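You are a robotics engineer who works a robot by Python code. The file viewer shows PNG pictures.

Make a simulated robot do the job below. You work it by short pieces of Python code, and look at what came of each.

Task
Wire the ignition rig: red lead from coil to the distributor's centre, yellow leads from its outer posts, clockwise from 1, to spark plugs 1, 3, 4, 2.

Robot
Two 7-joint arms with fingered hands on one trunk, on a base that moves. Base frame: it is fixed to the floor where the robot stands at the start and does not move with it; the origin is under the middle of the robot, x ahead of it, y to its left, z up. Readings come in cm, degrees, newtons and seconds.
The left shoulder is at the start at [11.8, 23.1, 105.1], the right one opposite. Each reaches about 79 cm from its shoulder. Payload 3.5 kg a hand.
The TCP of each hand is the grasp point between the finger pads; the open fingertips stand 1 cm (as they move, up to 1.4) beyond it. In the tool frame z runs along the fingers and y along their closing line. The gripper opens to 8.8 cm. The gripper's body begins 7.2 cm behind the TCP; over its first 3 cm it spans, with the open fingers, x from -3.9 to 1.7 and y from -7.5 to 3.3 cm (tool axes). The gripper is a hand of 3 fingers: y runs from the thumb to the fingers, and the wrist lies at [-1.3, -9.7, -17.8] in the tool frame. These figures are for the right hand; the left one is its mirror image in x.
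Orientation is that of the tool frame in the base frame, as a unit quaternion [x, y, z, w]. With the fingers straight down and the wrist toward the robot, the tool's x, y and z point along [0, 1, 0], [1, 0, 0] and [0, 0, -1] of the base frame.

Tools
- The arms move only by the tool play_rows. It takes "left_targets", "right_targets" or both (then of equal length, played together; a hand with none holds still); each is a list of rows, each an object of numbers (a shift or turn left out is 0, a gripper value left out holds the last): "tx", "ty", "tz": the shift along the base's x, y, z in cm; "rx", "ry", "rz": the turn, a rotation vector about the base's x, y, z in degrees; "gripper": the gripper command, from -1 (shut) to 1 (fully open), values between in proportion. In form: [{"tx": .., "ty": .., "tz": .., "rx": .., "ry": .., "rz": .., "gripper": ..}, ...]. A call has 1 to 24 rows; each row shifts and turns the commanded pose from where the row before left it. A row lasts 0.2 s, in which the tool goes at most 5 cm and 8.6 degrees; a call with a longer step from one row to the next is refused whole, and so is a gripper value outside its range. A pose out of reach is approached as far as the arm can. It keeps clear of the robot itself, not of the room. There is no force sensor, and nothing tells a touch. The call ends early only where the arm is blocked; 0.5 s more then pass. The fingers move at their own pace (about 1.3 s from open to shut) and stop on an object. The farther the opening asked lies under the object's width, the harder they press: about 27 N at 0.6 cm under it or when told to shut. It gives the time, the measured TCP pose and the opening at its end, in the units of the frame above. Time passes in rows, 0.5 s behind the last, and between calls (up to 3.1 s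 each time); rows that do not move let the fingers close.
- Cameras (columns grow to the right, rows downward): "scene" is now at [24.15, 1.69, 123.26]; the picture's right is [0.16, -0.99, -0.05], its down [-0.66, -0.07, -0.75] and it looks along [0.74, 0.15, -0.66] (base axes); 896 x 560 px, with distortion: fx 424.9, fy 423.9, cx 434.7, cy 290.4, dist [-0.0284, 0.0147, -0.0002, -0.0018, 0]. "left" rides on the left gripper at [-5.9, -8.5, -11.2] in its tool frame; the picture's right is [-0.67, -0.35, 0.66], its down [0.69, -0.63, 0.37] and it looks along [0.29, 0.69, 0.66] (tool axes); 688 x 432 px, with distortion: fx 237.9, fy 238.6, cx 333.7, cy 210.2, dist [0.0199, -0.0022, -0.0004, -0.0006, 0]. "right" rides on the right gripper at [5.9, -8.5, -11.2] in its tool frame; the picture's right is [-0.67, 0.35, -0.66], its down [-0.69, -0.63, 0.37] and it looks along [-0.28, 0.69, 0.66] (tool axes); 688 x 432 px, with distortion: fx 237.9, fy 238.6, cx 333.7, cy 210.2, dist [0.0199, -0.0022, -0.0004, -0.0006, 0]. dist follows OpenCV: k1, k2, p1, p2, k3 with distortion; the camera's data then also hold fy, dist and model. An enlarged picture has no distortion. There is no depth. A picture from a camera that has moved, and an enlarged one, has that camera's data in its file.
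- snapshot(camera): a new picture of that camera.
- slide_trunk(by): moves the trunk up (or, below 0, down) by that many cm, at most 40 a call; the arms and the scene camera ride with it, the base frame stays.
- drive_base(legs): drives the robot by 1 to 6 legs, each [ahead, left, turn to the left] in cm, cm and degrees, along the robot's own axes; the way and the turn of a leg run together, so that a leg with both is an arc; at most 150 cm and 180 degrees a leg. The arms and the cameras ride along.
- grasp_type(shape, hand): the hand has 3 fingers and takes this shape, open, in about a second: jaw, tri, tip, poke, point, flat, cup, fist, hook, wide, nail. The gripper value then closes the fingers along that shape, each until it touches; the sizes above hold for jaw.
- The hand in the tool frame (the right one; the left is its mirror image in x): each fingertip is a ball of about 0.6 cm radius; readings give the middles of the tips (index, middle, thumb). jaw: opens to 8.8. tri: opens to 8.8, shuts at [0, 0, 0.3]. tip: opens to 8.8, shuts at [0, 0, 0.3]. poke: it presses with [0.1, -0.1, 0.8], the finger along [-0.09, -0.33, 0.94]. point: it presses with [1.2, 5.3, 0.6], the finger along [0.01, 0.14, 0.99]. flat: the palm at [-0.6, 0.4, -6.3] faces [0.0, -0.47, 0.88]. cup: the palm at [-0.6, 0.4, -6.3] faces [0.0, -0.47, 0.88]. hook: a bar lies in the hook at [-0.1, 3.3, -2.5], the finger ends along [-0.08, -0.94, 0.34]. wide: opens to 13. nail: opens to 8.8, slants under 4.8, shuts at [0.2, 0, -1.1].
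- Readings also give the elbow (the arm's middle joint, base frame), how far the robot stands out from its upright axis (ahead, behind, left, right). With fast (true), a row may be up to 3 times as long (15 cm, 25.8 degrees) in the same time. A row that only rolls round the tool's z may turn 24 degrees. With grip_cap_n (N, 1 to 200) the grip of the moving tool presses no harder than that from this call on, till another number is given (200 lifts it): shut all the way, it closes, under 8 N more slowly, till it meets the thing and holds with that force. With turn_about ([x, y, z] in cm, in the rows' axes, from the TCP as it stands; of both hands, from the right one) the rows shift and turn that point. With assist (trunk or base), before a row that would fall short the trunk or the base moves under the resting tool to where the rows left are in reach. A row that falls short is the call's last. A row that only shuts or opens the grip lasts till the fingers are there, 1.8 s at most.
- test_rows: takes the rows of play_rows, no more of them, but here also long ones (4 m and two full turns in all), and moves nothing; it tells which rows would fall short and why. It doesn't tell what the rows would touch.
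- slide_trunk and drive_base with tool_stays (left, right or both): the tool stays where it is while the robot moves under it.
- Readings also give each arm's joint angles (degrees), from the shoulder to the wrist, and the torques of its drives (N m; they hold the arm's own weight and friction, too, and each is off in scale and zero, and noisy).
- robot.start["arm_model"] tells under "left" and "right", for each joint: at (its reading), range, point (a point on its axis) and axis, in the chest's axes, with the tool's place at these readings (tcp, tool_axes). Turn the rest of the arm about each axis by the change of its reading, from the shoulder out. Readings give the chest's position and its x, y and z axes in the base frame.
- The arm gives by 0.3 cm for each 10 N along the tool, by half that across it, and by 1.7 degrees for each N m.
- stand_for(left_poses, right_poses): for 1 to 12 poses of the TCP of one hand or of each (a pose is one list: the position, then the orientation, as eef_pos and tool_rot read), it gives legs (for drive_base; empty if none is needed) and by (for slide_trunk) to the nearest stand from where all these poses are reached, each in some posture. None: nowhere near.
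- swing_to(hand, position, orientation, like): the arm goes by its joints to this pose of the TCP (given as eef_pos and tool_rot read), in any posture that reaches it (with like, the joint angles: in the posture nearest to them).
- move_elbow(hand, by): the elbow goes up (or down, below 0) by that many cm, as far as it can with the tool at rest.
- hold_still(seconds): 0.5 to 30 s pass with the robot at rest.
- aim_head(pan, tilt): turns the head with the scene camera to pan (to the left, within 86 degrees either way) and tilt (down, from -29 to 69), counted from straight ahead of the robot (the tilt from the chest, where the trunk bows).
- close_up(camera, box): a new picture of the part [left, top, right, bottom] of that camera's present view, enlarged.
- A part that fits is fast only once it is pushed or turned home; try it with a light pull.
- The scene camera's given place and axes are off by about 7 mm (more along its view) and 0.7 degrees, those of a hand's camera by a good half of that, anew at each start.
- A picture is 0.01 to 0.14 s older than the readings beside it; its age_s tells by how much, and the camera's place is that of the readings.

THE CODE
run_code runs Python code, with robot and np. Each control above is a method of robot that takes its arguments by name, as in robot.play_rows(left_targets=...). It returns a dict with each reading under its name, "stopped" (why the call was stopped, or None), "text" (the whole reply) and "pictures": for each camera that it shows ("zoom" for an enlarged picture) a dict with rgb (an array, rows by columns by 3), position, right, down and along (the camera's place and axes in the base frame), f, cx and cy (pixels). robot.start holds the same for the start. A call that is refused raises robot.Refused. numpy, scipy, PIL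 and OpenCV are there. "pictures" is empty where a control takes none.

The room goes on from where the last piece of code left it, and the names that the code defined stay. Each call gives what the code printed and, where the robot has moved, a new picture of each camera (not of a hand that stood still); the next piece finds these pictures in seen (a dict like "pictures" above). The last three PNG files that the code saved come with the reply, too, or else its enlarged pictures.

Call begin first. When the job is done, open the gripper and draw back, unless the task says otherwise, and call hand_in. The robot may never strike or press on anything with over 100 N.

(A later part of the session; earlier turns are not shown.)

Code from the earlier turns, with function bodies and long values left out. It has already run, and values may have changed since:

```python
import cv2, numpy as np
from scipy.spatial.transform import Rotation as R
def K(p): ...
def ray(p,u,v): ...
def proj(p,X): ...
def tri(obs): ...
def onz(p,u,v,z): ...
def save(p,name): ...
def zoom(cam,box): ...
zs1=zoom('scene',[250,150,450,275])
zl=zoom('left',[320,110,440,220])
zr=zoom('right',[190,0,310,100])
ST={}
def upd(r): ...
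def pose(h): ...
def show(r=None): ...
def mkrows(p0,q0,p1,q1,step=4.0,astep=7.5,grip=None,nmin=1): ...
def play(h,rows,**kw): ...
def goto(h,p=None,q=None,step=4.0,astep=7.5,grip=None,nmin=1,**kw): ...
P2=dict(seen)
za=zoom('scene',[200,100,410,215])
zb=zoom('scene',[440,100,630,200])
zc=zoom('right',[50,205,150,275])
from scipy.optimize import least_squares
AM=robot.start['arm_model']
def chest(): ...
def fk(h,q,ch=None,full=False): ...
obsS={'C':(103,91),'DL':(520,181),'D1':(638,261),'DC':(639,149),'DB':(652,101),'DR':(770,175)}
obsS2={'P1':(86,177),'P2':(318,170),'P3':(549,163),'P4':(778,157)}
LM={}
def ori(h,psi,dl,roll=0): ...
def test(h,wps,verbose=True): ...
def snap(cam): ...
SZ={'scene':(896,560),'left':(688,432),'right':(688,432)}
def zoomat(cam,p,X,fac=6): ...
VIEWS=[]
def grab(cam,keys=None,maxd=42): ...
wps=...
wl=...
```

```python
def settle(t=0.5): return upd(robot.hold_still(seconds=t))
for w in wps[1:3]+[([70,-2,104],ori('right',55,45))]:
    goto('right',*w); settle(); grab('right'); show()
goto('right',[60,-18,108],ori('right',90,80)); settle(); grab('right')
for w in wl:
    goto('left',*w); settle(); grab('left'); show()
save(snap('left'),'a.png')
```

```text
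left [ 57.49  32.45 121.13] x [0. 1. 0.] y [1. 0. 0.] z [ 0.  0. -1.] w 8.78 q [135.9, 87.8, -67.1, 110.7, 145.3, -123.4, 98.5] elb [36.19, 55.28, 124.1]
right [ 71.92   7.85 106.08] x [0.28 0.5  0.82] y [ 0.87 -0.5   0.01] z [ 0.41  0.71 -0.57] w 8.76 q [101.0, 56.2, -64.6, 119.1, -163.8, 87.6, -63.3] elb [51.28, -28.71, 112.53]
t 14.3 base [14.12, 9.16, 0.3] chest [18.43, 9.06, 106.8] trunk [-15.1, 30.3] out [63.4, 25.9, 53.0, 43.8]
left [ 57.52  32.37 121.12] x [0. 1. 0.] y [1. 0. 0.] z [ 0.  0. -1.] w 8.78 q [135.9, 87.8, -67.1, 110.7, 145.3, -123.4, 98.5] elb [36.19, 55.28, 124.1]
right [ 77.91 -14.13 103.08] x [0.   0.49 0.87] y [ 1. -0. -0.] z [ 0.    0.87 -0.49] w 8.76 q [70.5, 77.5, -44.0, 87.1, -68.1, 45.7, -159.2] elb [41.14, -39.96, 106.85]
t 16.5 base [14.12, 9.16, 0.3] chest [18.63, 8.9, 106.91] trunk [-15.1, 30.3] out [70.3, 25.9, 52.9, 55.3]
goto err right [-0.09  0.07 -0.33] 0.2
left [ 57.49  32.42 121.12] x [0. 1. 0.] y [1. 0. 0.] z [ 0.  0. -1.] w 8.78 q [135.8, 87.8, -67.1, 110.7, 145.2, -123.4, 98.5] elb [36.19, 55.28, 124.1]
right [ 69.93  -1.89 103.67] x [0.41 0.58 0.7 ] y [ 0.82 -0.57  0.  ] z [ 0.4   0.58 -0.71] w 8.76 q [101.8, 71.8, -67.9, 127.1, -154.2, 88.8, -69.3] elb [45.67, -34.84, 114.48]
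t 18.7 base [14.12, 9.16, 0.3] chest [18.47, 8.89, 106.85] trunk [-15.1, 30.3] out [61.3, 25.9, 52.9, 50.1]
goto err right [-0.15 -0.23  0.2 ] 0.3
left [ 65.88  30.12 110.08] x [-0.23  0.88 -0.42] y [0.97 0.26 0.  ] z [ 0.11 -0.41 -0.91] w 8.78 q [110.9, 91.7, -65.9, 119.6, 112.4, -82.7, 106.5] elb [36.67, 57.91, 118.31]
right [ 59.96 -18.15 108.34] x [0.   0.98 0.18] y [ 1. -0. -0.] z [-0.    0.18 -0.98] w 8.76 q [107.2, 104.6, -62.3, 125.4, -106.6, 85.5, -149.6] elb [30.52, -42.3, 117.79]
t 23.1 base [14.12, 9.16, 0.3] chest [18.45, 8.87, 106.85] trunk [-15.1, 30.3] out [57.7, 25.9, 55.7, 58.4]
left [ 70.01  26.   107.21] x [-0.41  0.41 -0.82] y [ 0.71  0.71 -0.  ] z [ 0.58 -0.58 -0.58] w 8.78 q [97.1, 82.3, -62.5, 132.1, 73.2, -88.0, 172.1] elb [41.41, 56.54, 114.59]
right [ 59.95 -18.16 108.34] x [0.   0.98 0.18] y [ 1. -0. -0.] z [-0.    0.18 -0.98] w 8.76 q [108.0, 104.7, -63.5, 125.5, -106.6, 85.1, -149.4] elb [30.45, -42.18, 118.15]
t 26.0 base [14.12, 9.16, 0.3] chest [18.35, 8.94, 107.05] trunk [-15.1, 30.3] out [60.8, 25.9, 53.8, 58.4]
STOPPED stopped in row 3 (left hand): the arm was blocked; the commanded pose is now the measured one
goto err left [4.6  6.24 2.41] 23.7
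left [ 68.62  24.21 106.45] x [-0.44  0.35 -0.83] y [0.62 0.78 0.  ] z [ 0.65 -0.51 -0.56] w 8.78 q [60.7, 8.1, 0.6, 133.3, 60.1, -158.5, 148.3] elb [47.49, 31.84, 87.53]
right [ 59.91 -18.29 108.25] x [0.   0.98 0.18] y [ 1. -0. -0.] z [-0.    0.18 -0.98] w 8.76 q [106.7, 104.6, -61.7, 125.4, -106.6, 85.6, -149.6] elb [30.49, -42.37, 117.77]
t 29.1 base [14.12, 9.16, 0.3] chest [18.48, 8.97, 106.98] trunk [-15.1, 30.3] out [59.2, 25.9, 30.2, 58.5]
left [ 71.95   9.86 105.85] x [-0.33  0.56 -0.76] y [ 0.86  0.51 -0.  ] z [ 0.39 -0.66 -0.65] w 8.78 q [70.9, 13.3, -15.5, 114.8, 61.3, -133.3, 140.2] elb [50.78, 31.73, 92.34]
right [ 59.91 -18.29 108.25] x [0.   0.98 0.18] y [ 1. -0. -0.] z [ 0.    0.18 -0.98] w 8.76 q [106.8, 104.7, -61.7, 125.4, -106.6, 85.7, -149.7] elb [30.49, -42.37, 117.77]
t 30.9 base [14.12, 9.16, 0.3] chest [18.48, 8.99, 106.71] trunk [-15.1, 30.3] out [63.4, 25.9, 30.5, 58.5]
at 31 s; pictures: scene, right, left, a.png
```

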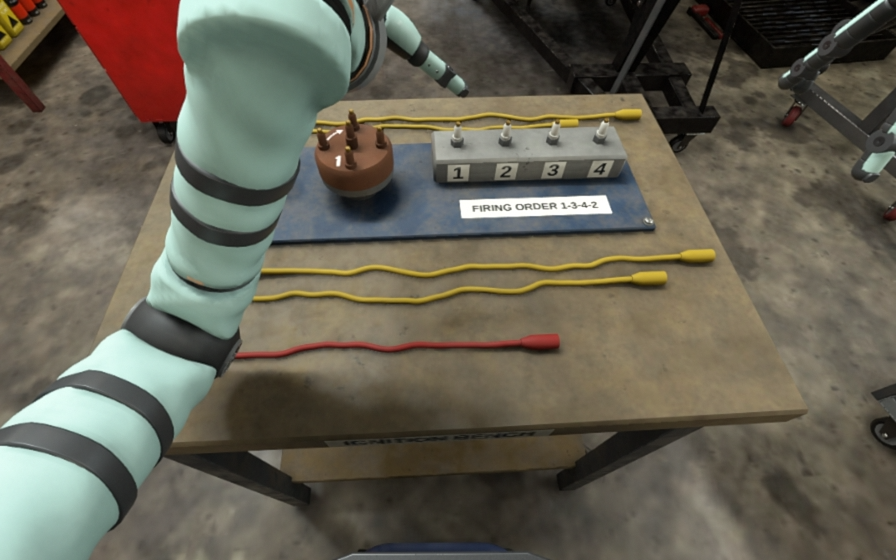

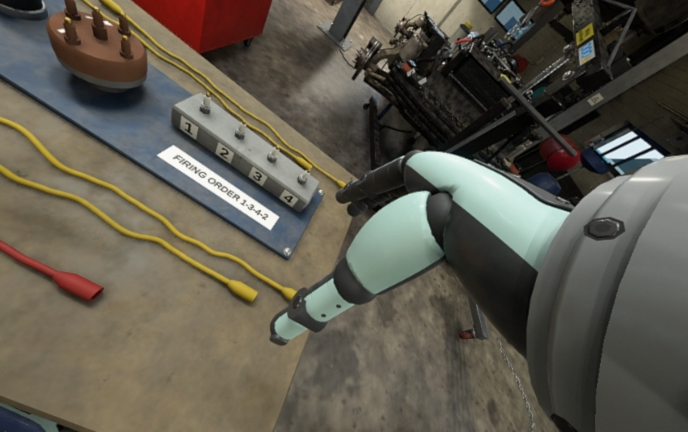

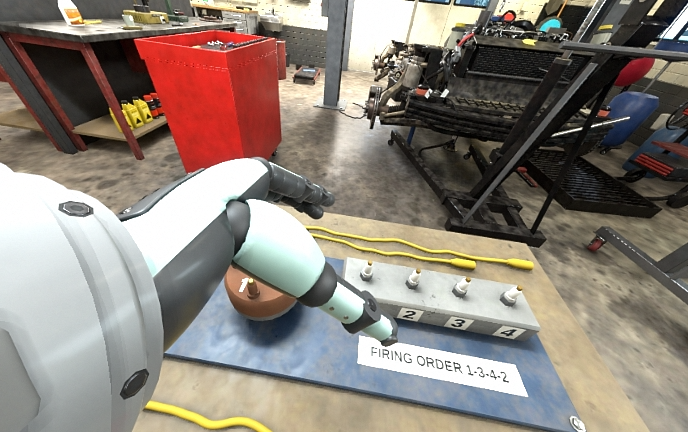

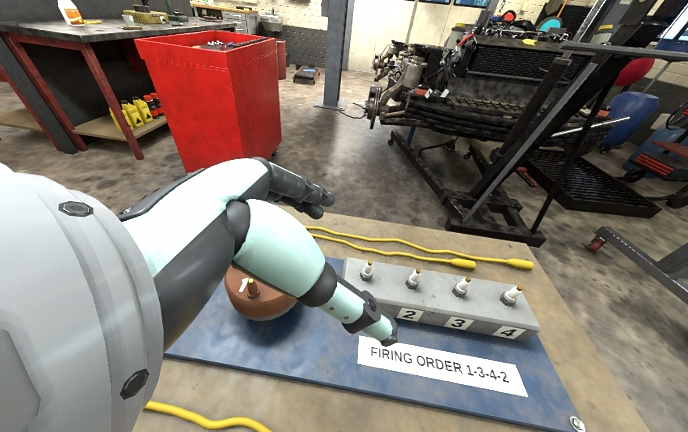

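```python
r=upd(robot.slide_trunk(by=8)); show(r)
r=upd(robot.move_elbow(hand='left',by=20)); show(r); print(r['text'])
```

```text
left [ 72.21  10.09 113.73] x [-0.33  0.55 -0.77] y [ 0.86  0.51 -0.01] z [ 0.38 -0.67 -0.64] w 8.78 q [62.5, -14.4, 5.2, 107.1, 30.9, -121.8, 103.0] elb [42.71, 20.46, 98.9]
right [ 60.09 -18.37 116.15] x [0.   0.98 0.18] y [ 1. -0.  0.] z [ 0.    0.18 -0.98] w 8.76 q [81.9, 95.1, -43.6, 119.5, -113.5, 89.2, -151.9] elb [31.02, -42.06, 124.48]
t 32.5 base [14.11, 9.16, 0.3] chest [15.26, 8.91, 115.57] trunk [-23.1, 22.3] out [63.7, 25.9, 31.7, 58.0]
left [ 71.98  10.08 113.96] x [-0.32  0.55 -0.77] y [ 0.87  0.5  -0.  ] z [ 0.38 -0.66 -0.64] w 8.78 q [90.7, 48.5, -58.8, 109.0, 69.5, -89.4, 156.4] elb [48.71, 44.71, 118.79]
right [ 59.99 -18.15 116.3 ] x [0.   0.98 0.18] y [ 1. -0.  0.] z [ 0.    0.18 -0.98] w 8.76 q [82.1, 95.2, -43.5, 119.6, -113.4, 89.4, -152.0] elb [31.02, -42.06, 124.48]
t 34.3 base [14.12, 9.16, 0.3] chest [15.23, 9.0, 115.41] trunk [-23.1, 22.3] out [63.6, 25.9, 42.1, 57.9]
time_s: 34.3
left_eef_pos: [71.98, 10.08, 113.96]
left_tool_rot: [0.452, 0.785, -0.212, 0.367]
left_gripper_width: 8.78
left_shape: jaw
left_fingertips: [[-0.53, 4.9, 0.19], [0.93, 5.0, 0.28], [-0.03, -4.97, 0.15]]
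left_joint angles: [90.7, 48.5, -58.8, 109.0, 69.5, -89.4, 156.4]
left_joint torques: [13.86, 4.11, 5.89, -0.24, -0.44, 0.06, 0.0]
left_elbow: [48.71, 44.71, 118.79]
right_eef_pos: [59.99, -18.15, 116.3]
right_tool_rot: [0.705, 0.703, 0.066, -0.064]
right_gripper_width: 8.76
right_shape: jaw
right_fingertips: [[0.51, 4.93, 0.25], [-0.93, 4.96, 0.25], [-0.01, -5.02, 0.11]]
right_joint angles: [82.1, 95.2, -43.5, 119.6, -113.4, 89.4, -152.0]
right_joint torques: [7.24, 4.68, 3.16, -2.56, -0.36, -0.32, -0.02]
right_elbow: [31.02, -42.06, 124.48]
trunk travel left (down, up): [-23.1, 22.3]
robot x, y, heading: [14.12, 9.16, 0.3]
stands out: [63.6, 25.9, 42.1, 57.9]
chest position: [15.23, 9.0, 115.41]
chest axes: [[0.9908, 0.0016, -0.1351], [-0.0016, 1.0, 0.0005], [0.1351, -0.0003, 0.9908]]
head pan, tilt: [-0.1, 41.9]
at 34 s; pictures: scene, right, left
```

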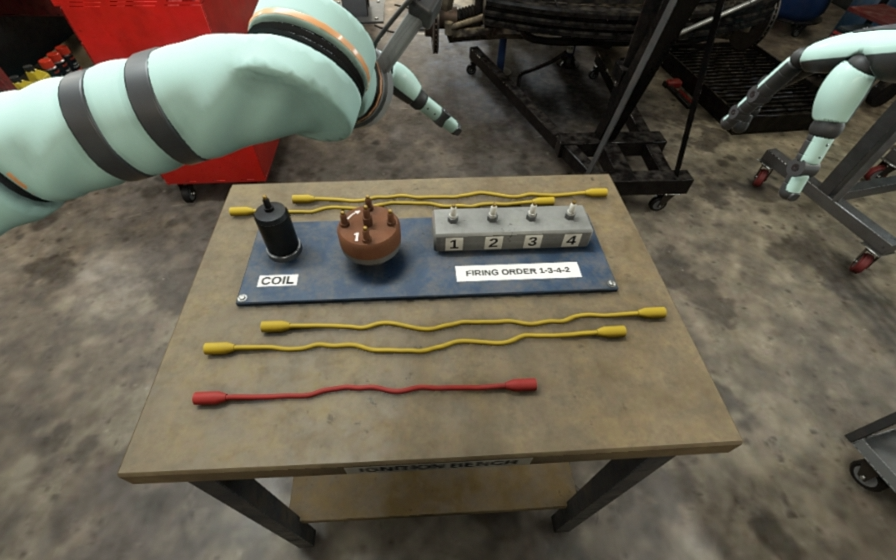

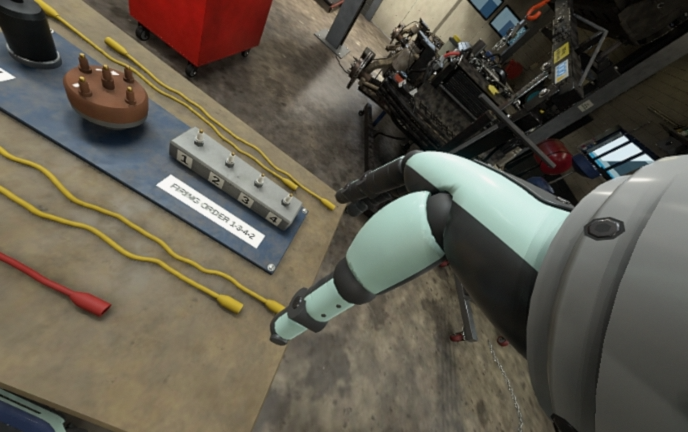

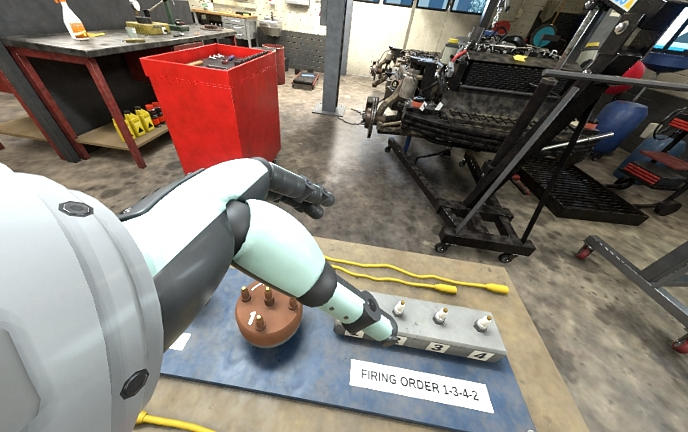

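```python
def detect(z,X,rad=45):
    u,v=proj(z,X); im=z['rgb']
    dist=(X-z['position'])@z['along']; rpx=0.27*z['f']/dist
    hsv=cv2.cvtColor(cv2.GaussianBlur(im,(0,0),1),cv2.COLOR_RGB2HSV_FULL).astype(float)
    Hh=hsv[...,0]*360/256; S=hsv[...,1]/255; V=hsv[...,2]/255
    m=((Hh>31)&(Hh<62)&(S>0.42)&(V>0.15)).astype(np.uint8)
    m=cv2.morphologyEx(m,cv2.MORPH_OPEN,np.ones((3,3),np.uint8))
    k=max(3,int(rpx*0.6))|1
    m=cv2.morphologyEx(m,cv2.MORPH_CLOSE,cv2.getStructuringElement(cv2.MORPH_ELLIPSE,(k,k)))
    cs,_=cv2.findContours(m,cv2.RETR_EXTERNAL,cv2.CHAIN_APPROX_NONE)
    best=None
    for c in cs:
        hl=cv2.convexHull(c); A=cv2.contourArea(hl)
        if not 0.6<A/(np.pi*rpx**2)<2.2: continue
        M=cv2.moments(hl); cu,cv_=M['m10']/M['m00'],M['m01']/M['m00']
        d=np.hypot(cu-u,cv_-v)
        if d<rad/12*rpx and (best is None or d<best[0]): best=(d,cu,cv_,hl,A/(np.pi*rpx**2))
    return best,(u,v),rpx
def sheet(vs,name):
    tiles=[];out=[]
    for i in vs:
        for k,z in VIEWS[i]['z']:
            b,(u,v),rpx=detect(z,LM[k])
            if b is None: continue
            im=z['rgb'].copy(); cv2.polylines(im,[b[3]],True,(255,0,255),1)
            s=rpx*2.6; A=np.array([[40/s,0,40-b[1]*40/s],[0,40/s,40-b[2]*40/s]])
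            t=cv2.warpAffine(im,A,(80,80)); cv2.putText(t,f'{len(out)}:{i}{k}',(1,10),0,0.38,(0,255,255),1)
            tiles.append(t); out.append((i,k,z,b[1],b[2]))
    while len(tiles)%13: tiles.append(np.zeros((80,80,3),np.uint8))
    save(np.vstack([np.hstack(tiles[j:j+13]) for j in range(0,len(tiles),13)]),name)
    return out
OBS=sheet(range(len(VIEWS)),'sheet.png'); print(len(OBS),[(i,v['cam']) for i,v in enumerate(VIEWS)])
```

```text
13 [(0, 'scene'), (1, 'left'), (2, 'right'), (3, 'right'), (4, 'right'), (5, 'right'), (6, 'right'), (7, 'right'), (8, 'left'), (9, 'left'), (10, 'left'), (11, 'left')]
at 34 s; pictures: sheet.png
```

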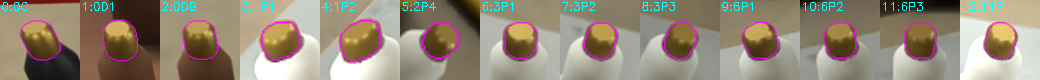

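```python
tiles=[]
for i in range(len(VIEWS)):
    for k,z in VIEWS[i]['z']:
        b,(u,v),rpx=detect(z,LM[k])
        s=rpx*5; A=np.array([[40/s,0,40-u*40/s],[0,40/s,40-v*40/s]])
        t=cv2.warpAffine(z['rgb'],A,(80,80)); cv2.putText(t,f'{i}{k}',(1,10),0,0.38,(0,255,255),1); tiles.append(t)
while len(tiles)%13: tiles.append(np.zeros((80,80,3),np.uint8))
save(np.vstack([np.hstack(tiles[j:j+13]) for j in range(0,len(tiles),13)]),'sheet.png')
```

```text
at 34 s; pictures: sheet.png
```

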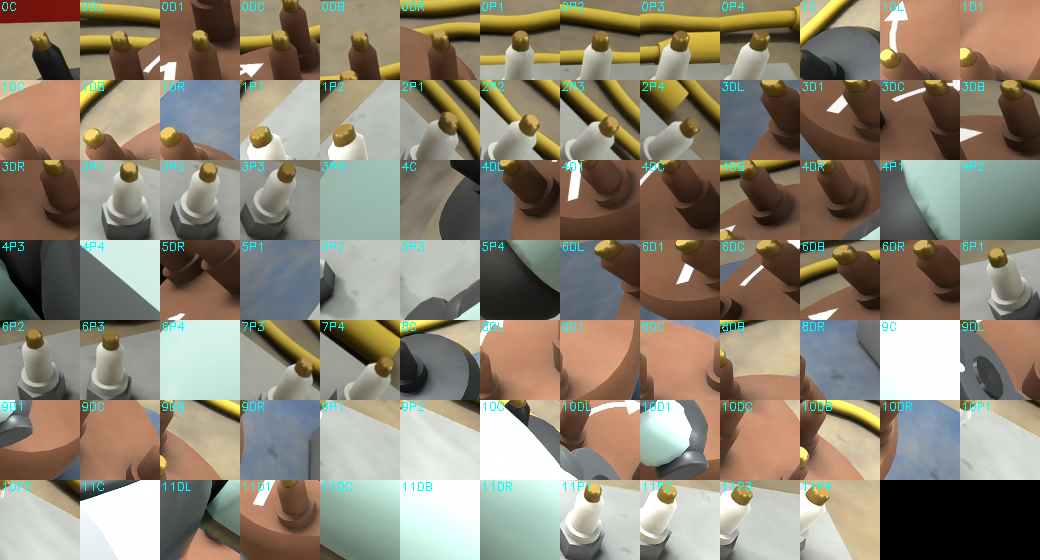

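```python
LM.update({'D1':np.array([72.8,19.1,94.9]),'DL':np.array([76.1,22.7,94.9]),'DB':np.array([79.7,19.4,94.9]),'DR':np.array([76.5,15.85,94.9]),'DC':np.array([76.3,19.27,95.85]),'C':np.array([76.2,32.9,97.7]),
 'P1':np.array([80.5,6.4,93.0]),'P2':np.array([80.8,0.1,93.0]),'P3':np.array([81.1,-6.2,93.0]),'P4':np.array([81.4,-12.5,93.0])})
CAL={c:np.zeros(6) for c in SZ}
def cor(p,cam,c=None):
    c=CAL[cam] if c is None else c
    A=np.stack([p['right'],p['down'],p['along']],1)
    U,_,Vt=np.linalg.svd(A); A=U@Vt
    B=A@R.from_rotvec(np.radians(c[3:])).as_matrix()
    q=dict(p); q['position']=np.array(p['position'])+A@c[:3]; q['right'],q['down'],q['along']=B.T
    return q
def sheet(vs,name,rad=45):
    tiles=[];out=[]
    for i in vs:
        for k,z in VIEWS[i]['z']:
            b,(u,v),rpx=detect(cor(z,VIEWS[i]['cam']),LM[k],rad)
            if b is None: continue
            im=z['rgb'].copy(); cv2.polylines(im,[b[3]],True,(255,0,255),1)
            s=rpx*2.6; A=np.array([[40/s,0,40-b[1]*40/s],[0,40/s,40-b[2]*40/s]])
            t=cv2.warpAffine(im,A,(80,80)); cv2.putText(t,f'{len(out)}:{i}{k}',(1,10),0,0.38,(0,255,255),1)
            tiles.append(t); out.append((i,k,z,b[1],b[2]))
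    while len(tiles)%13: tiles.append(np.zeros((80,80,3),np.uint8))
    save(np.vstack([np.hstack(tiles[j:j+13]) for j in range(0,len(tiles),13)]),name)
    return out
def detect(z,X,rad=45):
    u,v=proj(z,X); im=z['rgb']
    dist=(X-z['position'])@z['along']; rpx=0.27*z['f']/dist
    obl=np.linalg.norm(X-z['position'])/dist
    hsv=cv2.cvtColor(cv2.GaussianBlur(im,(0,0),1),cv2.COLOR_RGB2HSV_FULL).astype(float)
    Hh=hsv[...,0]*360/256; S=hsv[...,1]/255; V=hsv[...,2]/255
    best=None
    for smin,hmax in[(0.42,62),(0.5,62),(0.55,62),(0.45,47)]:
        m=((Hh>31)&(Hh<hmax)&(S>smin)&(V>0.15)).astype(np.uint8)
        m=cv2.morphologyEx(m,cv2.MORPH_OPEN,np.ones((3,3),np.uint8))
        k=max(3,int(rpx*0.6))|1
        m=cv2.morphologyEx(m,cv2.MORPH_CLOSE,cv2.getStructuringElement(cv2.MORPH_ELLIPSE,(k,k)))
        cs,_=cv2.findContours(m,cv2.RETR_LIST,cv2.CHAIN_APPROX_NONE)
        for c in cs:
            hl=cv2.convexHull(c); A=cv2.contourArea(hl)
            if not 0.75<A/(np.pi*rpx**2*obl)<1.7: continue
            M=cv2.moments(hl); cu,cv_=M['m10']/M['m00'],M['m01']/M['m00']
            d=np.hypot(cu-u,cv_-v)
            if d<rad/12*rpx and (best is None or d<best[0]): best=(d,cu,cv_,hl,A/(np.pi*rpx**2))
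        if best: break
    return best,(u,v),rpx
OBS=sheet(range(len(VIEWS)),'sheet.png',rad=65); print(len(OBS))
```

```text
29
at 34 s; pictures: sheet.png
```

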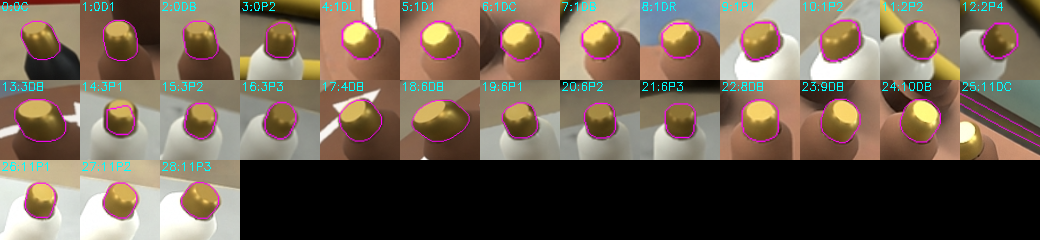

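```python
tiles=[]
for i in [0,3,4,5,6,8,9]:
    for k,z in VIEWS[i]['z']:
        if k[0]=='P' and i!=5: continue
        b,(u,v),rpx=detect(z,LM[k])
        s=rpx*6; A=np.array([[50/s,0,50-u*50/s],[0,50/s,50-v*50/s]])
        t=cv2.warpAffine(z['rgb'],A,(100,100))
        hsv=cv2.cvtColor(t,cv2.COLOR_RGB2HSV_FULL).astype(float)
        m=((hsv[...,0]*360/256>31)&(hsv[...,0]*360/256<62)&(hsv[...,1]>0.42*255)).astype(np.uint8)*255
        cv2.putText(t,f'{i}{k}',(1,10),0,0.38,(0,255,255),1); tiles.append(np.vstack([t,np.dstack([m]*3)]))
while len(tiles)%11: tiles.append(np.zeros((200,100,3),np.uint8))
save(np.vstack([np.hstack(tiles[j:j+11]) for j in range(0,len(tiles),11)]),'sheet.png')
```

```text
at 34 s; pictures: sheet.png
```

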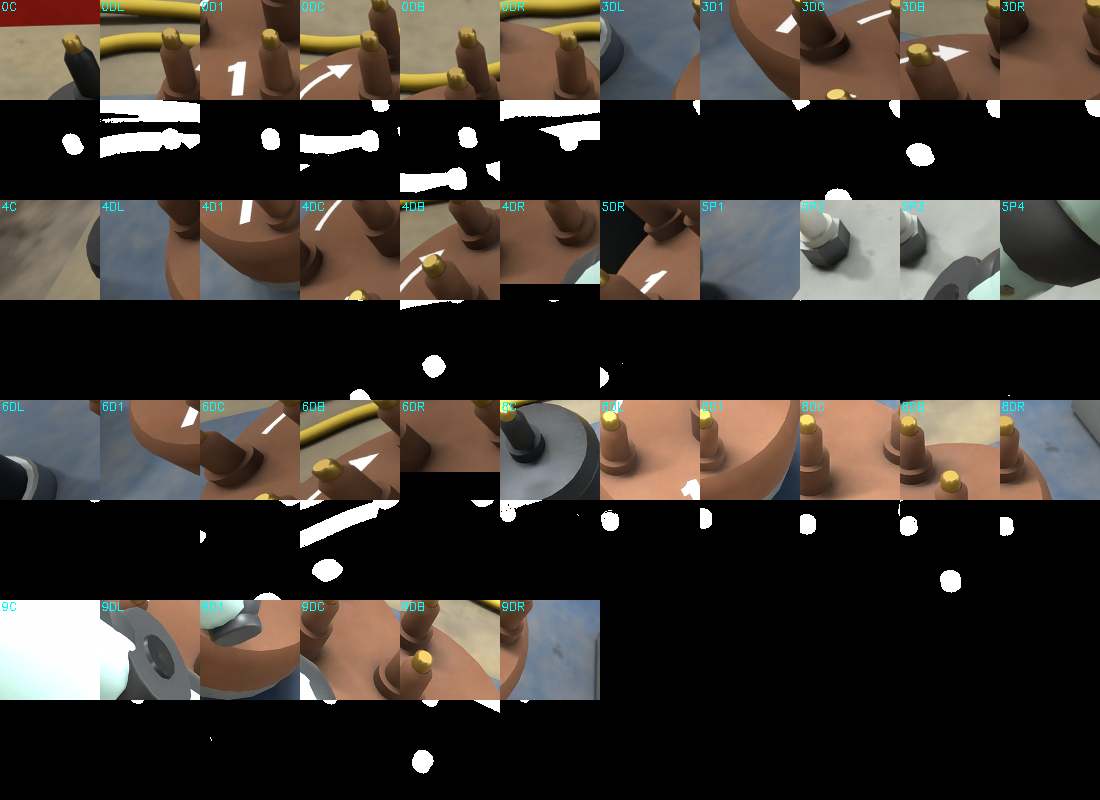

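```python
X,e=tri([(OBS[j][2],OBS[j][3],OBS[j][4]) for j in (13,17,18,22,23,24,6)]); print(X,e)
X1,e=tri([(OBS[j][2],OBS[j][3],OBS[j][4]) for j in (9,14,19,26)]); print(X1,e)
X2,e=tri([(OBS[j][2],OBS[j][3],OBS[j][4]) for j in (10,11,15,20,27)]); print(X2,e)
X3,e=tri([(OBS[j][2],OBS[j][3],OBS[j][4]) for j in (16,21,28)]); print(X3,e)
```

```text
[78.91 19.85 94.81] [0.28 0.31 0.18 0.27 0.29 0.14 0.64]
[82.52  6.26 92.15] [0.62 0.27 0.18 0.18]
[82.87 -0.25 92.  ] [0.59 0.22 0.36 0.24 0.2 ]
[83.6  -6.79 91.88] [0.11 0.03 0.11]
at 34 s; pictures: none, as the robot has not moved
```

```python
c0=np.array([78.9,19.85,94.8])
LM.update({'DC':c0,'D1':c0+[-3.6,-0.2,-1],'DB':c0+[3.6,0.2,-1],'DL':c0+[-0.2,3.6,-1],'DR':c0+[0.2,-3.6,-1],'C':c0+[0,14.3,1.7],
 'P1':X1,'P2':X2,'P3':X3,'P4':X3+[0.35,-6.5,0]})
def bundle(OBS,drop=(),verbose=True):
    keys=list(LM); ob=[o for j,o in enumerate(OBS) if j not in drop]; vs=sorted({o[0] for o in ob})
    def un(x):
        return {k:x[3*i:3*i+3] for i,k in enumerate(keys)},{c:x[3*len(keys)+6*i:3*len(keys)+6*i+6] for i,c in enumerate(SZ)},{v:x[3*len(keys)+18+6*i:3*len(keys)+24+6*i] for i,v in enumerate(vs)}
    def res(x,raw=False):
        L_,C_,V_=un(x); r=[]
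        for i,k,z,u,v in ob:
            cam=VIEWS[i]['cam']; zz=cor(z,cam,C_[cam]+V_[i]); d=(L_[k]-zz['position'])@zz['along']
            r+=list((proj(zz,L_[k])-[u,v])*d/z['f']/0.025)
        if raw: return np.array(r).reshape(-1,2)*0.025
        for c in SZ: r+=list(C_[c]/(np.array([.5,.5,.7,.6,.6,.6]) if c=='scene' else np.array([.3,.3,.4,.35,.35,.35])))
        for v in vs: r+=list(V_[v]/np.array([.04,.04,.04,.1,.1,.1]))
        for k in keys: r+=list((L_[k]-LM[k])/3)
        return np.array(r)
    x0=np.concatenate([LM[k] for k in keys]+[CAL[c] for c in SZ]+[np.zeros(6*len(vs))])
    s=least_squares(res,x0,loss='soft_l1',f_scale=2.0)
    L_,C_,V_=un(s.x); LM.update(L_); CAL.update(C_)
    e=np.linalg.norm(res(s.x,True),axis=1)
    if verbose:
        for k in LM: print(k,LM[k],sum(o[1]==k for o in ob))
        print(CAL); print('view',{v:V_[v] for v in vs}); print('bad',[(o[0],o[1],round(ee,2)) for o,ee in zip(ob,e) if ee>0.07],'med',np.median(e))
OBS=sheet(range(len(VIEWS)),'sheet.png',rad=50); print(len(OBS))
bundle(OBS)
```

```text
57
C [80.63 35.59 94.75] 3
DL [79.25 23.75 92.72] 7
D1 [75.74 19.85 92.74] 7
DC [79.45 20.05 93.74] 7
DB [83.11 20.24 92.73] 4
DR [79.63 16.36 92.71] 8
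P1 [83.66  6.27 90.5 ] 6
P2 [84.   -0.51 90.48] 9
P3 [84.35 -7.3  90.47] 4
P4 [ 84.7  -14.1   90.45] 2
{'scene': array([-0.56, -0.31, -1.33, -1.05,  0.05,  0.04]), 'left': array([ 0.13,  0.24, -0.15, -0.05, -0.89, -0.33]), 'right': array([ 0.11,  0.46,  0.35, -0.03,  0.16, -0.18])}
view {0: array([-0.  , -0.  , -0.  , -0.02,  0.  ,  0.  ]), 1: array([-0.02,  0.01,  0.  , -0.06, -0.06, -0.  ]), 2: array([ 0.01, -0.  ,  0.  ,  0.02,  0.02,  0.03]), 3: array([-0.05,  0.01,  0.06, -0.01, -0.08, -0.07]), 4: array([ 0.01,  0.04, -0.03, -0.19, -0.01, -0.  ]), 5: array([-0.  , -0.01,  0.  ,  0.06,  0.01,  0.02]), 6: array([ 0.03, -0.02, -0.02,  0.07,  0.07,  0.  ]), 8: array([-0.02, -0.02,  0.01,  0.08, -0.1 , -0.03]), 9: array([ 0.08,  0.01,  0.03,  0.07,  0.03, -0.06]), 10: array([-0.03, -0.  , -0.02, -0.05, -0.01,  0.07]), 11: array([ 0.01, -0.  , -0.02, -0.04,  0.09,  0.  ])}
bad [] med 0.009653142833482125
at 34 s; pictures: sheet.png
```

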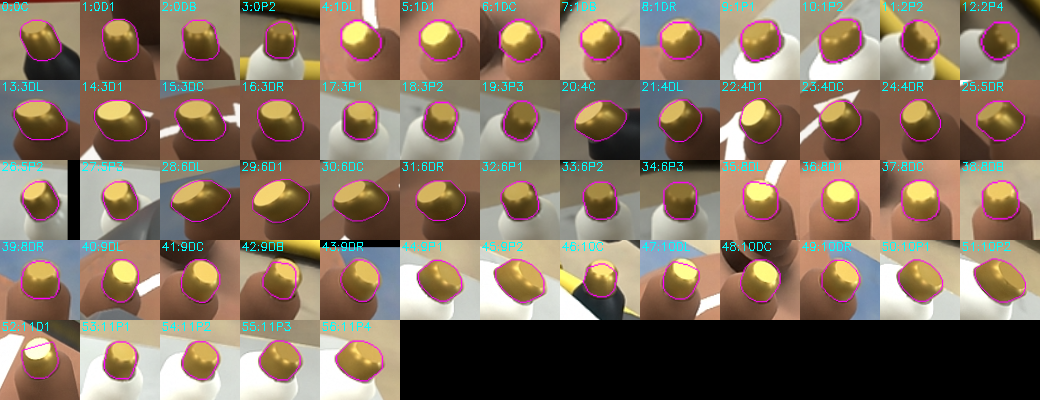

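```python
OBS=sheet(range(len(VIEWS)),'sheet.png',rad=15); print(len(OBS))
bundle(OBS)
S,L,Rr=[cor(P2[c],c) for c in('scene','left','right')]
print('bolt L',*tri([(S,205,239),(L,411,274)]))
print('bolt R',*tri([(S,647,224),(Rr,282,232)]))
print('corner FR',*tri([(S,804,409),(Rr,238,427)]))
print('corner BL',*tri([(S,195,108),(L,333,214)]))
print('red R boot',*tri([(S,541,343),(Rr,97,245)]))
print('red L boot',*tri([(S,160,358),(L,471,361)]))
print('A L boot',*tri([(S,173,299),(L,434,319)]))
print('B L boot',*tri([(S,241,274),(L,452,277)]))
print('A R boot',*tri([(S,650,280),(Rr,242,264)]))
print('B R boot',*tri([(S,698,258),(Rr,286,274)]))
```

```text
58
C [80.66 35.58 94.72] 3
DL [79.28 23.74 92.67] 7
D1 [75.77 19.85 92.68] 7
DC [79.47 20.04 93.68] 7
DB [83.13 20.24 92.7 ] 4
DR [79.66 16.35 92.67] 8
P1 [83.69  6.26 90.46] 7
P2 [84.03 -0.53 90.45] 9
P3 [84.38 -7.31 90.45] 4
P4 [ 84.73 -14.12  90.42] 2
{'scene': array([-0.62, -0.55, -1.39, -1.29,  0.12,  0.02]), 'left': array([ 0.13,  0.25, -0.12, -0.04, -0.88, -0.35]), 'right': array([ 0.12,  0.49,  0.39,  0.01,  0.15, -0.19])}
view {0: array([-0.  , -0.  , -0.  , -0.02,  0.  ,  0.  ]), 1: array([-0.01,  0.01,  0.  , -0.06, -0.05, -0.01]), 2: array([ 0.  , -0.  ,  0.  ,  0.01,  0.02,  0.02]), 3: array([-0.05,  0.01,  0.06, -0.  , -0.08, -0.07]), 4: array([ 0.01,  0.04, -0.03, -0.2 , -0.01,  0.01]), 5: array([ 0.  , -0.01,  0.  ,  0.07,  0.02,  0.01]), 6: array([ 0.03, -0.02, -0.02,  0.07,  0.06, -0.  ]), 8: array([-0.02, -0.02,  0.01,  0.08, -0.1 , -0.03]), 9: array([ 0.07,  0.01,  0.03,  0.07,  0.02, -0.07]), 10: array([-0.03, -0.  , -0.02, -0.05, -0.01,  0.09]), 11: array([ 0.01, -0.  , -0.02, -0.03,  0.09, -0.  ])}
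bad [] med 0.009361454596161448
bolt L [69.82 39.74 83.56] [0.02 0.02]
bolt R [ 72.92 -19.71  83.14] [0.02 0.02]
corner FR [ 47.34 -30.39  82.09] [0.13 0.13]
corner BL [99.03 49.68 83.77] [0.56 0.56]
red R boot [54.98 -2.77 82.6 ] [0.15 0.15]
red L boot [52.84 39.72 83.55] [0.05 0.05]
A L boot [60.67 41.07 83.27] [0.02 0.02]
B L boot [64.6  33.69 83.15] [0.2 0.2]
A R boot [ 63.43 -17.45  83.25] [0.04 0.04]
B R boot [ 66.97 -24.8   83.19] [0.02 0.02]
at 34 s; pictures: sheet.png
```

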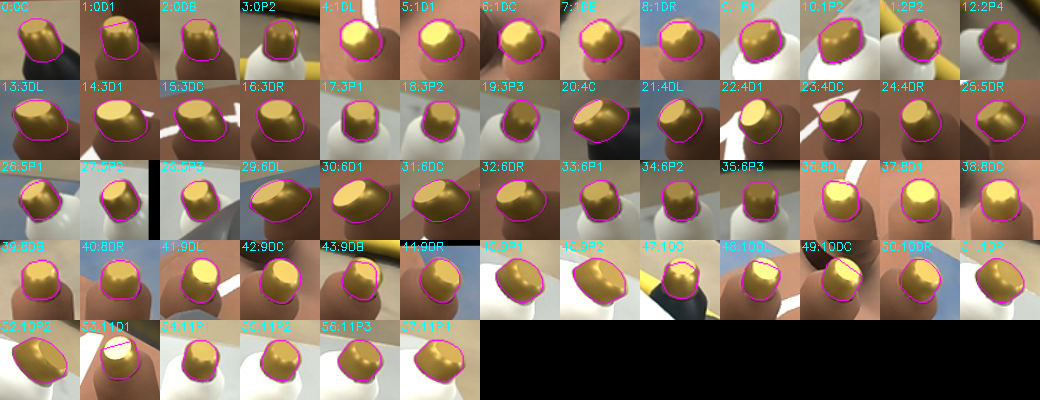

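```python
def circ(c,a,r,n=48):
    a=np.array(a,float);a/=np.linalg.norm(a); e=np.cross(a,[0,0,1] if abs(a[2])<0.9 else [1,0,0]); e/=np.linalg.norm(e); f=np.cross(a,e)
    t=np.linspace(0,2*np.pi,n)[:,None]; return np.array(c)+r*(np.cos(t)*e+np.sin(t)*f)
def draw(im,p,pts,col=(0,255,0),th=1):
    uv=proj(p,pts); cv2.polylines(im,[np.round(uv*16).astype(np.int32)],False,col,th,cv2.LINE_AA,4)
z=cor(zc,'right')
a,b=onz(z,454,259,83.05),onz(z,373,327,83.05); print('mouth',a,b,np.linalg.norm(a-b))
print('mouth c',onz(z,413,293,83.05),'shoulder',onz(z,258,197,83.05),'tail',onz(z,192,153,83.05))
z=[zz for k,zz in VIEWS[3]['z'] if k=='DR'][0]; z=cor(z,'right'); im=z['rgb'].copy()
for k in('DR','DC','D1'):
    for dz,r_ in[(0.25,0.22),(-0.25,0.28),(-0.6,0.45),(-1.9,0.45),(-1.9,0.65),(-2.4,0.65)]:
        draw(im,z,circ(LM[k]+[0,0,dz],[0,0,1],r_))
save(cv2.resize(im,None,fx=1.6,fy=1.6,interpolation=cv2.INTER_CUBIC),'a.png')
z=[zz for k,zz in VIEWS[3]['z'] if k=='P1'][0]; z=cor(z,'right'); im=z['rgb'].copy()
for k in('P1',):
    for dz,r_ in[(0.25,0.22),(-0.25,0.28),(-0.6,0.45),(-1.9,0.45),(-1.9,0.65),(-2.4,0.65)]:
        draw(im,z,circ(LM[k]+[0,0,dz],[0,0,1],r_))
save(cv2.resize(im[100:330,230:480],None,fx=3,fy=3,interpolation=cv2.INTER_CUBIC),'b.png')
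```

```text
mouth [55.81 -4.5  83.05] [54.15 -4.6  83.05] 1.668248473391973
mouth c [54.96 -4.54 83.05] shoulder [54.82 -1.59 83.05] tail [54.8  -0.34 83.05]
at 34 s; pictures: a.png, b.png
```

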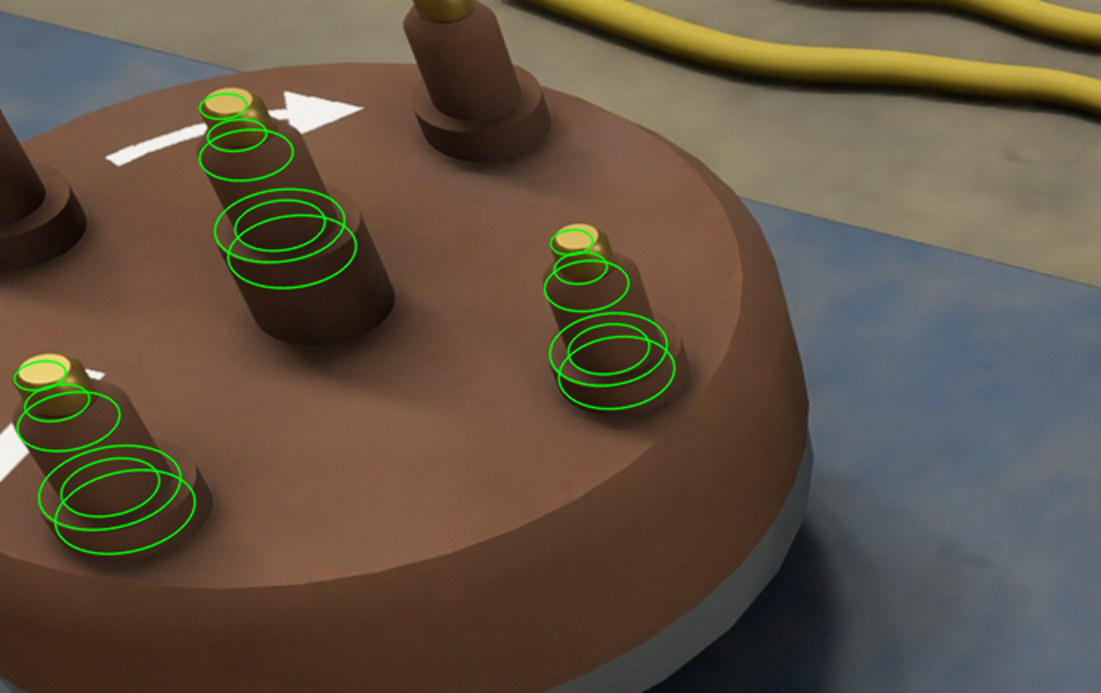

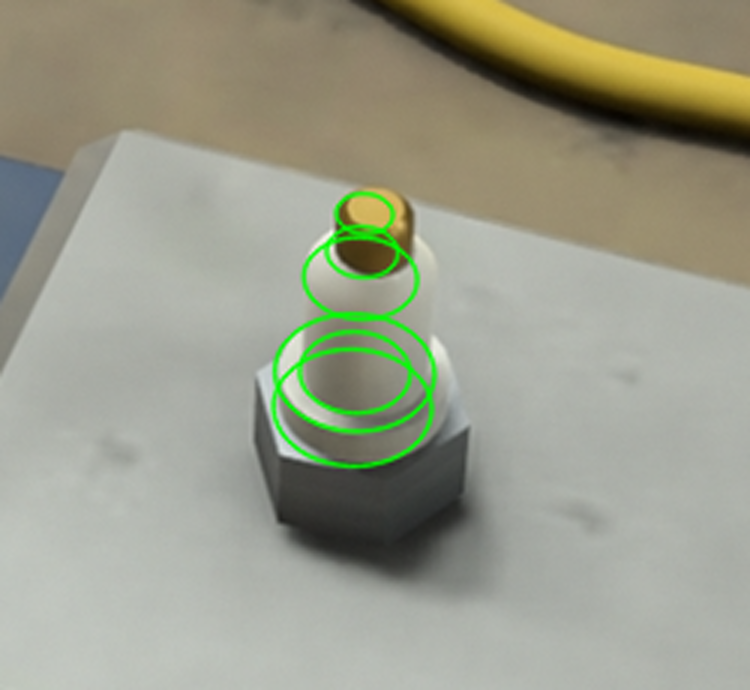

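```python
def rot(a,t):
    a=np.asarray(a);c,s=np.cos(t),np.sin(t);Kx=np.array([[0,-a[2],a[1]],[a[2],0,-a[0]],[-a[1],a[0],0]])
    return np.eye(3)+s*Kx+(1-c)*Kx@Kx
AX={h:np.array([np.array(a)/np.linalg.norm(a) for a in AM[h]['axis']]) for h in AM}
PT={h:np.array(AM[h]['point']) for h in AM}; AT={h:np.array(AM[h]['at']) for h in AM}; RG={h:np.array(AM[h]['range']) for h in AM}
def fk4(h,q):
    Rm=np.eye(3);t=np.zeros(3);pts=[]
    for i in range(4):
        p=PT[h][i];pts.append(Rm@p+t);Ri=rot(AX[h][i],np.radians(q[i]-AT[h][i]));t=Rm@(p-Ri@p)+t;Rm=Rm@Ri
    return pts[1],pts[3],Rm@PT[h][5]+t,Rm
def swiv(h,S_,E,W,cR):
    n=(W-S_)/np.linalg.norm(W-S_); dn=cR.T@np.array([0,0,-1.]); u=dn-n*(dn@n);u/=np.linalg.norm(u); v=np.cross(n,u)*(1 if h=='right' else -1)
    e=E-S_; return np.degrees(np.arctan2(-(e@v),e@u))
def wrap(a): return (a+180)%360-180
def sub1(a,p,q):
    p=p-a*(a@p);q=q-a*(a@q);return np.arctan2(a@np.cross(p,q),p@q)
def wrist(h,Rw):
    a5,a6,a7=AX[h][4:]; p=a7;q=Rw@a7; c=a5@a6
    al=(c*(a6@p)-a5@q)/(c*c-1);be=(c*(a5@q)-a6@p)/(c*c-1);cr=np.cross(a5,a6);g2=(1-al*al-be*be-2*al*be*c)/(cr@cr)
    if g2<0: return []
    out=[]
    for s in(1,-1):
        m=al*a5+be*a6+s*np.sqrt(g2)*cr; t6=sub1(a6,p,m);t5=sub1(a5,m,q)
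        R7=(rot(a5,t5)@rot(a6,t6)).T@Rw; t7=sub1(a7,a6,R7@a6)
        out.append(wrap(AT[h][4:]+np.degrees([t5,t6,t7])))
    return sorted(out,key=lambda w:w[1])
def ik(h,p,q,sw,ch=None,q0=None):
    cp,cR=ch if ch is not None else chest()
    M=cR.T@q.as_matrix(); P=cR.T@(np.array(p,float)-cp); M0=np.array(AM[h]['tool_axes']).T; Rt=M@np.linalg.inv(M0)
    W=P+Rt@(PT[h][5]-np.array(AM[h]['tcp']))
    def f(x):
        S_,E,Wc,_=fk4(h,x); return np.r_[Wc-W,wrap(swiv(h,S_,E,Wc,cR)-sw)*0.2]
    s=least_squares(f,np.array([90,60,-55,100.]) if q0 is None else q0[:4],max_nfev=40)
    if np.abs(s.fun).max()>0.1: return None
    S_,E,Wc,Rm=fk4(h,s.x)
    return [np.r_[s.x,w] for w in wrist(h,Rm.T@Rt)], cp+cR@E
def margin(h,q): return min((q-RG[h][:,0]).min(),(RG[h][:,1]-q).min())
def cursw(h):
    S_,E,W,_=fk4(h,ST[h+'_joint angles']); return swiv(h,S_,E,W,chest()[1])
for h in AM: print(h,cursw(h),ik(h,*pose(h),cursw(h)),ST[h+'_joint angles'])
def table(h,p,q,name='',ch=None,sws=(30,50,70,90,110,130)):
    print(name,h,np.array(p))
    for sw in sws:
        r=ik(h,p,q,sw,ch)
        if r is None: print('   ',sw,'none');continue
        print('   ',sw,'Ez',round(r[1][2]),np.round(r[0][0][:4]).astype(int) if r[0] else '',' | '.join(f'{np.round(s[4:]).astype(int)} m{int(margin(h,s))}' for s in r[0]))
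sg=-1
table('left',[52.8,39.5,83.2],ori('left',-90,112),'pick redL')
table('left',LM['C'],ori('left',-60,22),'coil -60')
table('left',LM['C'],ori('left',-90,22),'coil -90')
table('left',LM['D1'],ori('left',-45,22),'D1 -45')
table('left',LM['DL'],ori('left',-30,22),'DL -30')
table('right',[55,-2.5,83.2],ori('right',90,112),'pick redR')
table('right',LM['DC'],ori('right',90,22),'DC 90')
table('right',LM['P1'],ori('right',45,22),'P1 45')
table('right',LM['P4'],ori('right',45,22),'P4 45')
```

```text
left 84.37674556310473 ([array([ 90.5 ,  48.36, -59.01, 108.7 ,  69.22, -88.92, 156.31]), array([  90.5 ,   48.36,  -59.01,  108.7 , -163.06,   88.92,  -75.99])], array([ 48.67,  44.81, 118.6 ])) [90.7, 48.5, -58.8, 109.0, 69.5, -89.4, 156.4]
right 86.99561604050308 ([array([ 82.13,  94.78, -43.9 , 119.12, 118.96, -89.25,  80.47]), array([  82.13,   94.78,  -43.9 ,  119.12, -113.6 ,   89.26, -152.08])], array([ 31.03, -41.97, 124.46])) [82.1, 95.2, -43.5, 119.6, -113.4, 89.4, -152.0]
pick redL left [52.8 39.5 83.2]
    30 Ez 88 [  4  27 -10 134] [  33 -115   51] m9 | [137 115 154] m9
    50 Ez 93 [  8  44 -21 134] [  42 -115   70] m9 | [145 115 173] m0
    70 Ez 99 [ 18  60 -35 135] [  47 -112   87] m9 | [ 154  112 -167] m5
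    90 Ez 107 [ 37  73 -59 136] [  50 -106  102] m8 | [ 163  106 -145] m0
    110 Ez 114 [ 68  77 -95 136] [ 49 -98 117] m7 | [ 169   98 -123] m-5
    130 Ez 121 [  96   70 -129  136] [ 46 -89 132] m8 | [ 174   89 -101] m-9
coil -60 left [80.66 35.58 94.72]
    30 Ez 93 [34 31  1 83] [ 66 -46  64] m53 | [-138   46 -140] m26
    50 Ez 97 [ 35  43 -14  83] [ 66 -33  74] m61 | [-130   33 -123] m33
    70 Ez 102 [ 41  55 -33  83] [ 59 -20  91] m60 | [-131   20  -99] m33
    90 Ez 108 [ 52  65 -56  84] [ 18  -9 142] m30 | [-166    9  -43] m-2
    110 Ez 113 [ 70  69 -86  84] [ -44  -15 -138] m34 | [128  15  34] m35
    130 Ez 119 [  90   67 -116   84] [ -51  -29 -108] m30 | [114  29  57] m30
coil -90 left [80.66 35.58 94.72]
    30 Ez 100 [51 35  1 46] [118 -75  22] m44 | [-104   75  160] m12
    50 Ez 102 [ 53  43 -18  46] [134 -66  16] m29 | [-82  66 160] m11
    70 Ez 105 [ 56  49 -38  47] [154 -58   8] m10 | [-57  58 157] m15
    90 Ez 108 [ 63  55 -61  47] [177 -53  -3] m-13 | [-31  53 149] m23
    110 Ez 111 [ 72  57 -85  47] [-157  -53  -15] m7 | [ -4  53 137] m35
    130 Ez 114 [  82   56 -109   47] [-130  -56  -25] m34 | [ 20  56 125] m37
D1 -45 left [75.77 19.85 92.68]
    30 Ez 90 [ 31  20 -23 102] [  5 -59 131] m40 | [153  59 -80] m10
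    50 Ez 94 [ 38  33 -38 103] [  6 -63 152] m19 | [152  63 -62] m12
    70 Ez 100 [ 49  44 -55 103] [  8 -67 173] m0 | [151  67 -43] m12
    90 Ez 107 [ 65  50 -77 104] [  10  -70 -167] m5 | [151  70 -26] m12
    110 Ez 113 [  82   51 -100  104] [  13  -73 -147] m24 | [152  73  -8] m11
    130 Ez 119 [  98   45 -121  103] [  17  -75 -128] m25 | [155  75  10] m9
DL -30 left [79.28 23.74 92.67]
    30 Ez 91 [ 36  18 -24  95] [ -5 -69 147] m24 | [137  69 -71] m26
    50 Ez 95 [ 43  31 -39  95] [  3 -75 165] m6 | [141  75 -57] m23
    70 Ez 100 [ 53  41 -56  96] [  11  -81 -177] m-4 | [145  81 -43] m19
    90 Ez 107 [ 67  46 -77  96] [  19  -84 -159] m12 | [151  84 -27] m13
    110 Ez 113 [ 83  47 -99  96] [  26  -84 -142] m29 | [157  84 -11] m6
    130 Ez 119 [  98   42 -120   96] [  32  -82 -127] m26 | [165  82   6] m-1
pick redR right [55.  -2.5 83.2]
    30 Ez 88 [ 30  17 -44 120] [  45 -148   97] m16 | [104 148 157] m15
    50 Ez 93 [ 42  28 -57 120] [  66 -154  122] m10 | [116 154 172] m0
    70 Ez 100 [ 58  35 -72 121] [  77 -146  135] m17 | [ 139  146 -163] m9
    90 Ez 107 [ 75  38 -89 121] [  80 -131  142] m22 | [ 164  131 -134] m0
    110 Ez 115 [  92   36 -107  121] [  80 -114  146] m23 | [-176  114 -109] m-11
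    130 Ez 121 [ 107   29 -122  120] [ 79 -96 150] m22 | [-159   96  -88] m4
DC 90 right [79.47 20.04 93.68]
    30 Ez 98 [ 59   6 -26  55] [ 71 -35  50] m29 | [-126   35 -148] m24
    50 Ez 100 [ 64  14 -43  56] [ 79 -24  56] m36 | [-114   24 -137] m35
    70 Ez 104 [ 71  19 -61  56] [ 86 -13  61] m42 | [-101   13 -126] m42
    90 Ez 107 [ 79  23 -79  56] [106  -2  52] m45 | [ -75    2 -129] m43
    110 Ez 111 [ 88  23 -98  56] [-84 -10 -97] m45 | [92 10 78] m45
    130 Ez 115 [  97   20 -116   56] [-70 -21 -87] m30 | [99 21 82] m30
P1 45 right [83.69  6.26 90.46]
    30 Ez 93 [ 47  10 -29  72] [ -8 -49 140] m31 | [146  49 -65] m17
    50 Ez 97 [ 54  19 -45  72] [ -3 -53 158] m13 | [149  53 -50] m15
    70 Ez 101 [ 63  26 -62  73] [  3 -57 175] m-3 | [153  57 -35] m11
    90 Ez 106 [ 73  30 -81  73] [   9  -60 -168] m4 | [157  60 -20] m6
    110 Ez 111 [  85   30 -100   73] [  15  -61 -152] m20 | [163  61  -4] m1
    130 Ez 115 [  96   26 -119   73] [  21  -60 -136] m28 | [169  60  12] m-4
P4 45 right [ 84.73 -14.12  90.42]
    30 Ez 93 [37 24 -9 76] [ 23 -35 100] m47 | [-175   35  -98] m-11
    50 Ez 96 [ 41  36 -26  77] [ 15 -32 125] m46 | [178  32 -71] m-14
    70 Ez 100 [ 48  46 -45  77] [  5 -32 153] m19 | [169  32 -44] m-5
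    90 Ez 105 [ 59  53 -67  78] [  -3  -34 -179] m-7 | [160  34 -17] m4
    110 Ez 111 [ 73  55 -91  78] [  -8  -38 -153] m18 | [152  38   7] m11
    130 Ez 115 [  88   52 -116   77] [ -10  -43 -130] m30 | [148  43  27] m16
at 34 s; pictures: none, as the robot has not moved
```

```python
pts={'D1':[(585,224),(321,198),(312,110)],'DL':[(501,167),(248,218),(291,18)],'DB':[(626,115),(262,145),(405,88)],'DR':[(714,170),(333,122),(428,174)],'DC':[(602,141),(280,161),(372,77)]}
for k,(a,b,c) in pts.items():
    X,e=tri([(cor(zs1,'scene'),*a),(cor(zl,'left'),*b),(cor(zr,'right'),*c)]); print(k,X,e,X-LM[k])
    print('    ',proj(cor(zs1,'scene'),LM[k])-a,proj(cor(zl,'left'),LM[k])-b,proj(cor(zr,'right'),LM[k])-c)
S=cor(P2['scene'],'scene')
BO={'redL':((142,359),(184,357)),'redR':((559,342),(520,345)),'AL':((157,299),(194,298)),'AR':((665,279),(629,281)),'BL':((226,274),(260,273)),'BR':((712,257),(679,260)),'CL':((191,139),(215,139)),'CR':((578,126),(558,127)),'DL':((265,124),(292,124)),'DR':((640,117),(613,119))}
for k,(a,b) in BO.items(): print(k,onz(S,*a,83.05),onz(S,*b,83.05))
for c in [(53,451),(804,409),(195,108),(639,98)]: print(onz(S,*c,82.2))
```

```text
D1 [76.1  19.98 92.5 ] [0.1  0.02 0.08] [ 0.33  0.13 -0.18]
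     [2.2  3.34] [ 2.3  -0.65] [-0.49 -2.36]
DL [79.73 23.94 92.41] [0.09 0.02 0.08] [ 0.45  0.2  -0.26]
     [1.75 2.48] [ 2.36 -0.97] [-0.2  -3.17]
DB [83.73 20.43 92.37] [0.13 0.02 0.11] [ 0.6   0.19 -0.33]
     [1.64 3.31] [ 2.65 -0.8 ] [-0.11 -4.36]
DR [80.25 16.52 92.34] [0.07 0.03 0.05] [ 0.59  0.17 -0.33]
     [1.48 2.2 ] [ 3.42 -1.56] [-0.75 -2.28]
DC [79.92 20.22 93.46] [0.1  0.02 0.08] [ 0.45  0.17 -0.22]
     [2.79 2.88] [ 2.79 -0.54] [-0.56 -2.6 ]
redL [52.9  42.08 83.05] [53.15 37.45 83.05]
redR [55.02 -4.66 83.05] [54.66 -0.16 83.05]
AL [60.78 43.2  83.05] [60.93 38.72 83.05]
AR [ 63.76 -19.52  83.05] [ 63.45 -14.85  83.05]
BL [64.5  35.76 83.05] [64.66 31.49 83.05]
BR [ 67.27 -26.83  83.05] [ 66.76 -22.27  83.05]
CL [91.1  48.57 83.05] [91.07 44.7  83.05]
CR [ 94.54 -14.27  83.05] [ 94.23 -10.89  83.05]
DL [94.91 37.49 83.05] [94.89 33.01 83.05]
DR [ 97.13 -25.35  83.05] [ 96.51 -20.58  83.05]
[43.22 47.93 82.2 ]
[ 47.39 -30.18  82.2 ]
[100.69  51.31  82.2 ]
[103.98 -27.38  82.2 ]
at 34 s; pictures: none, as the robot has not moved
```

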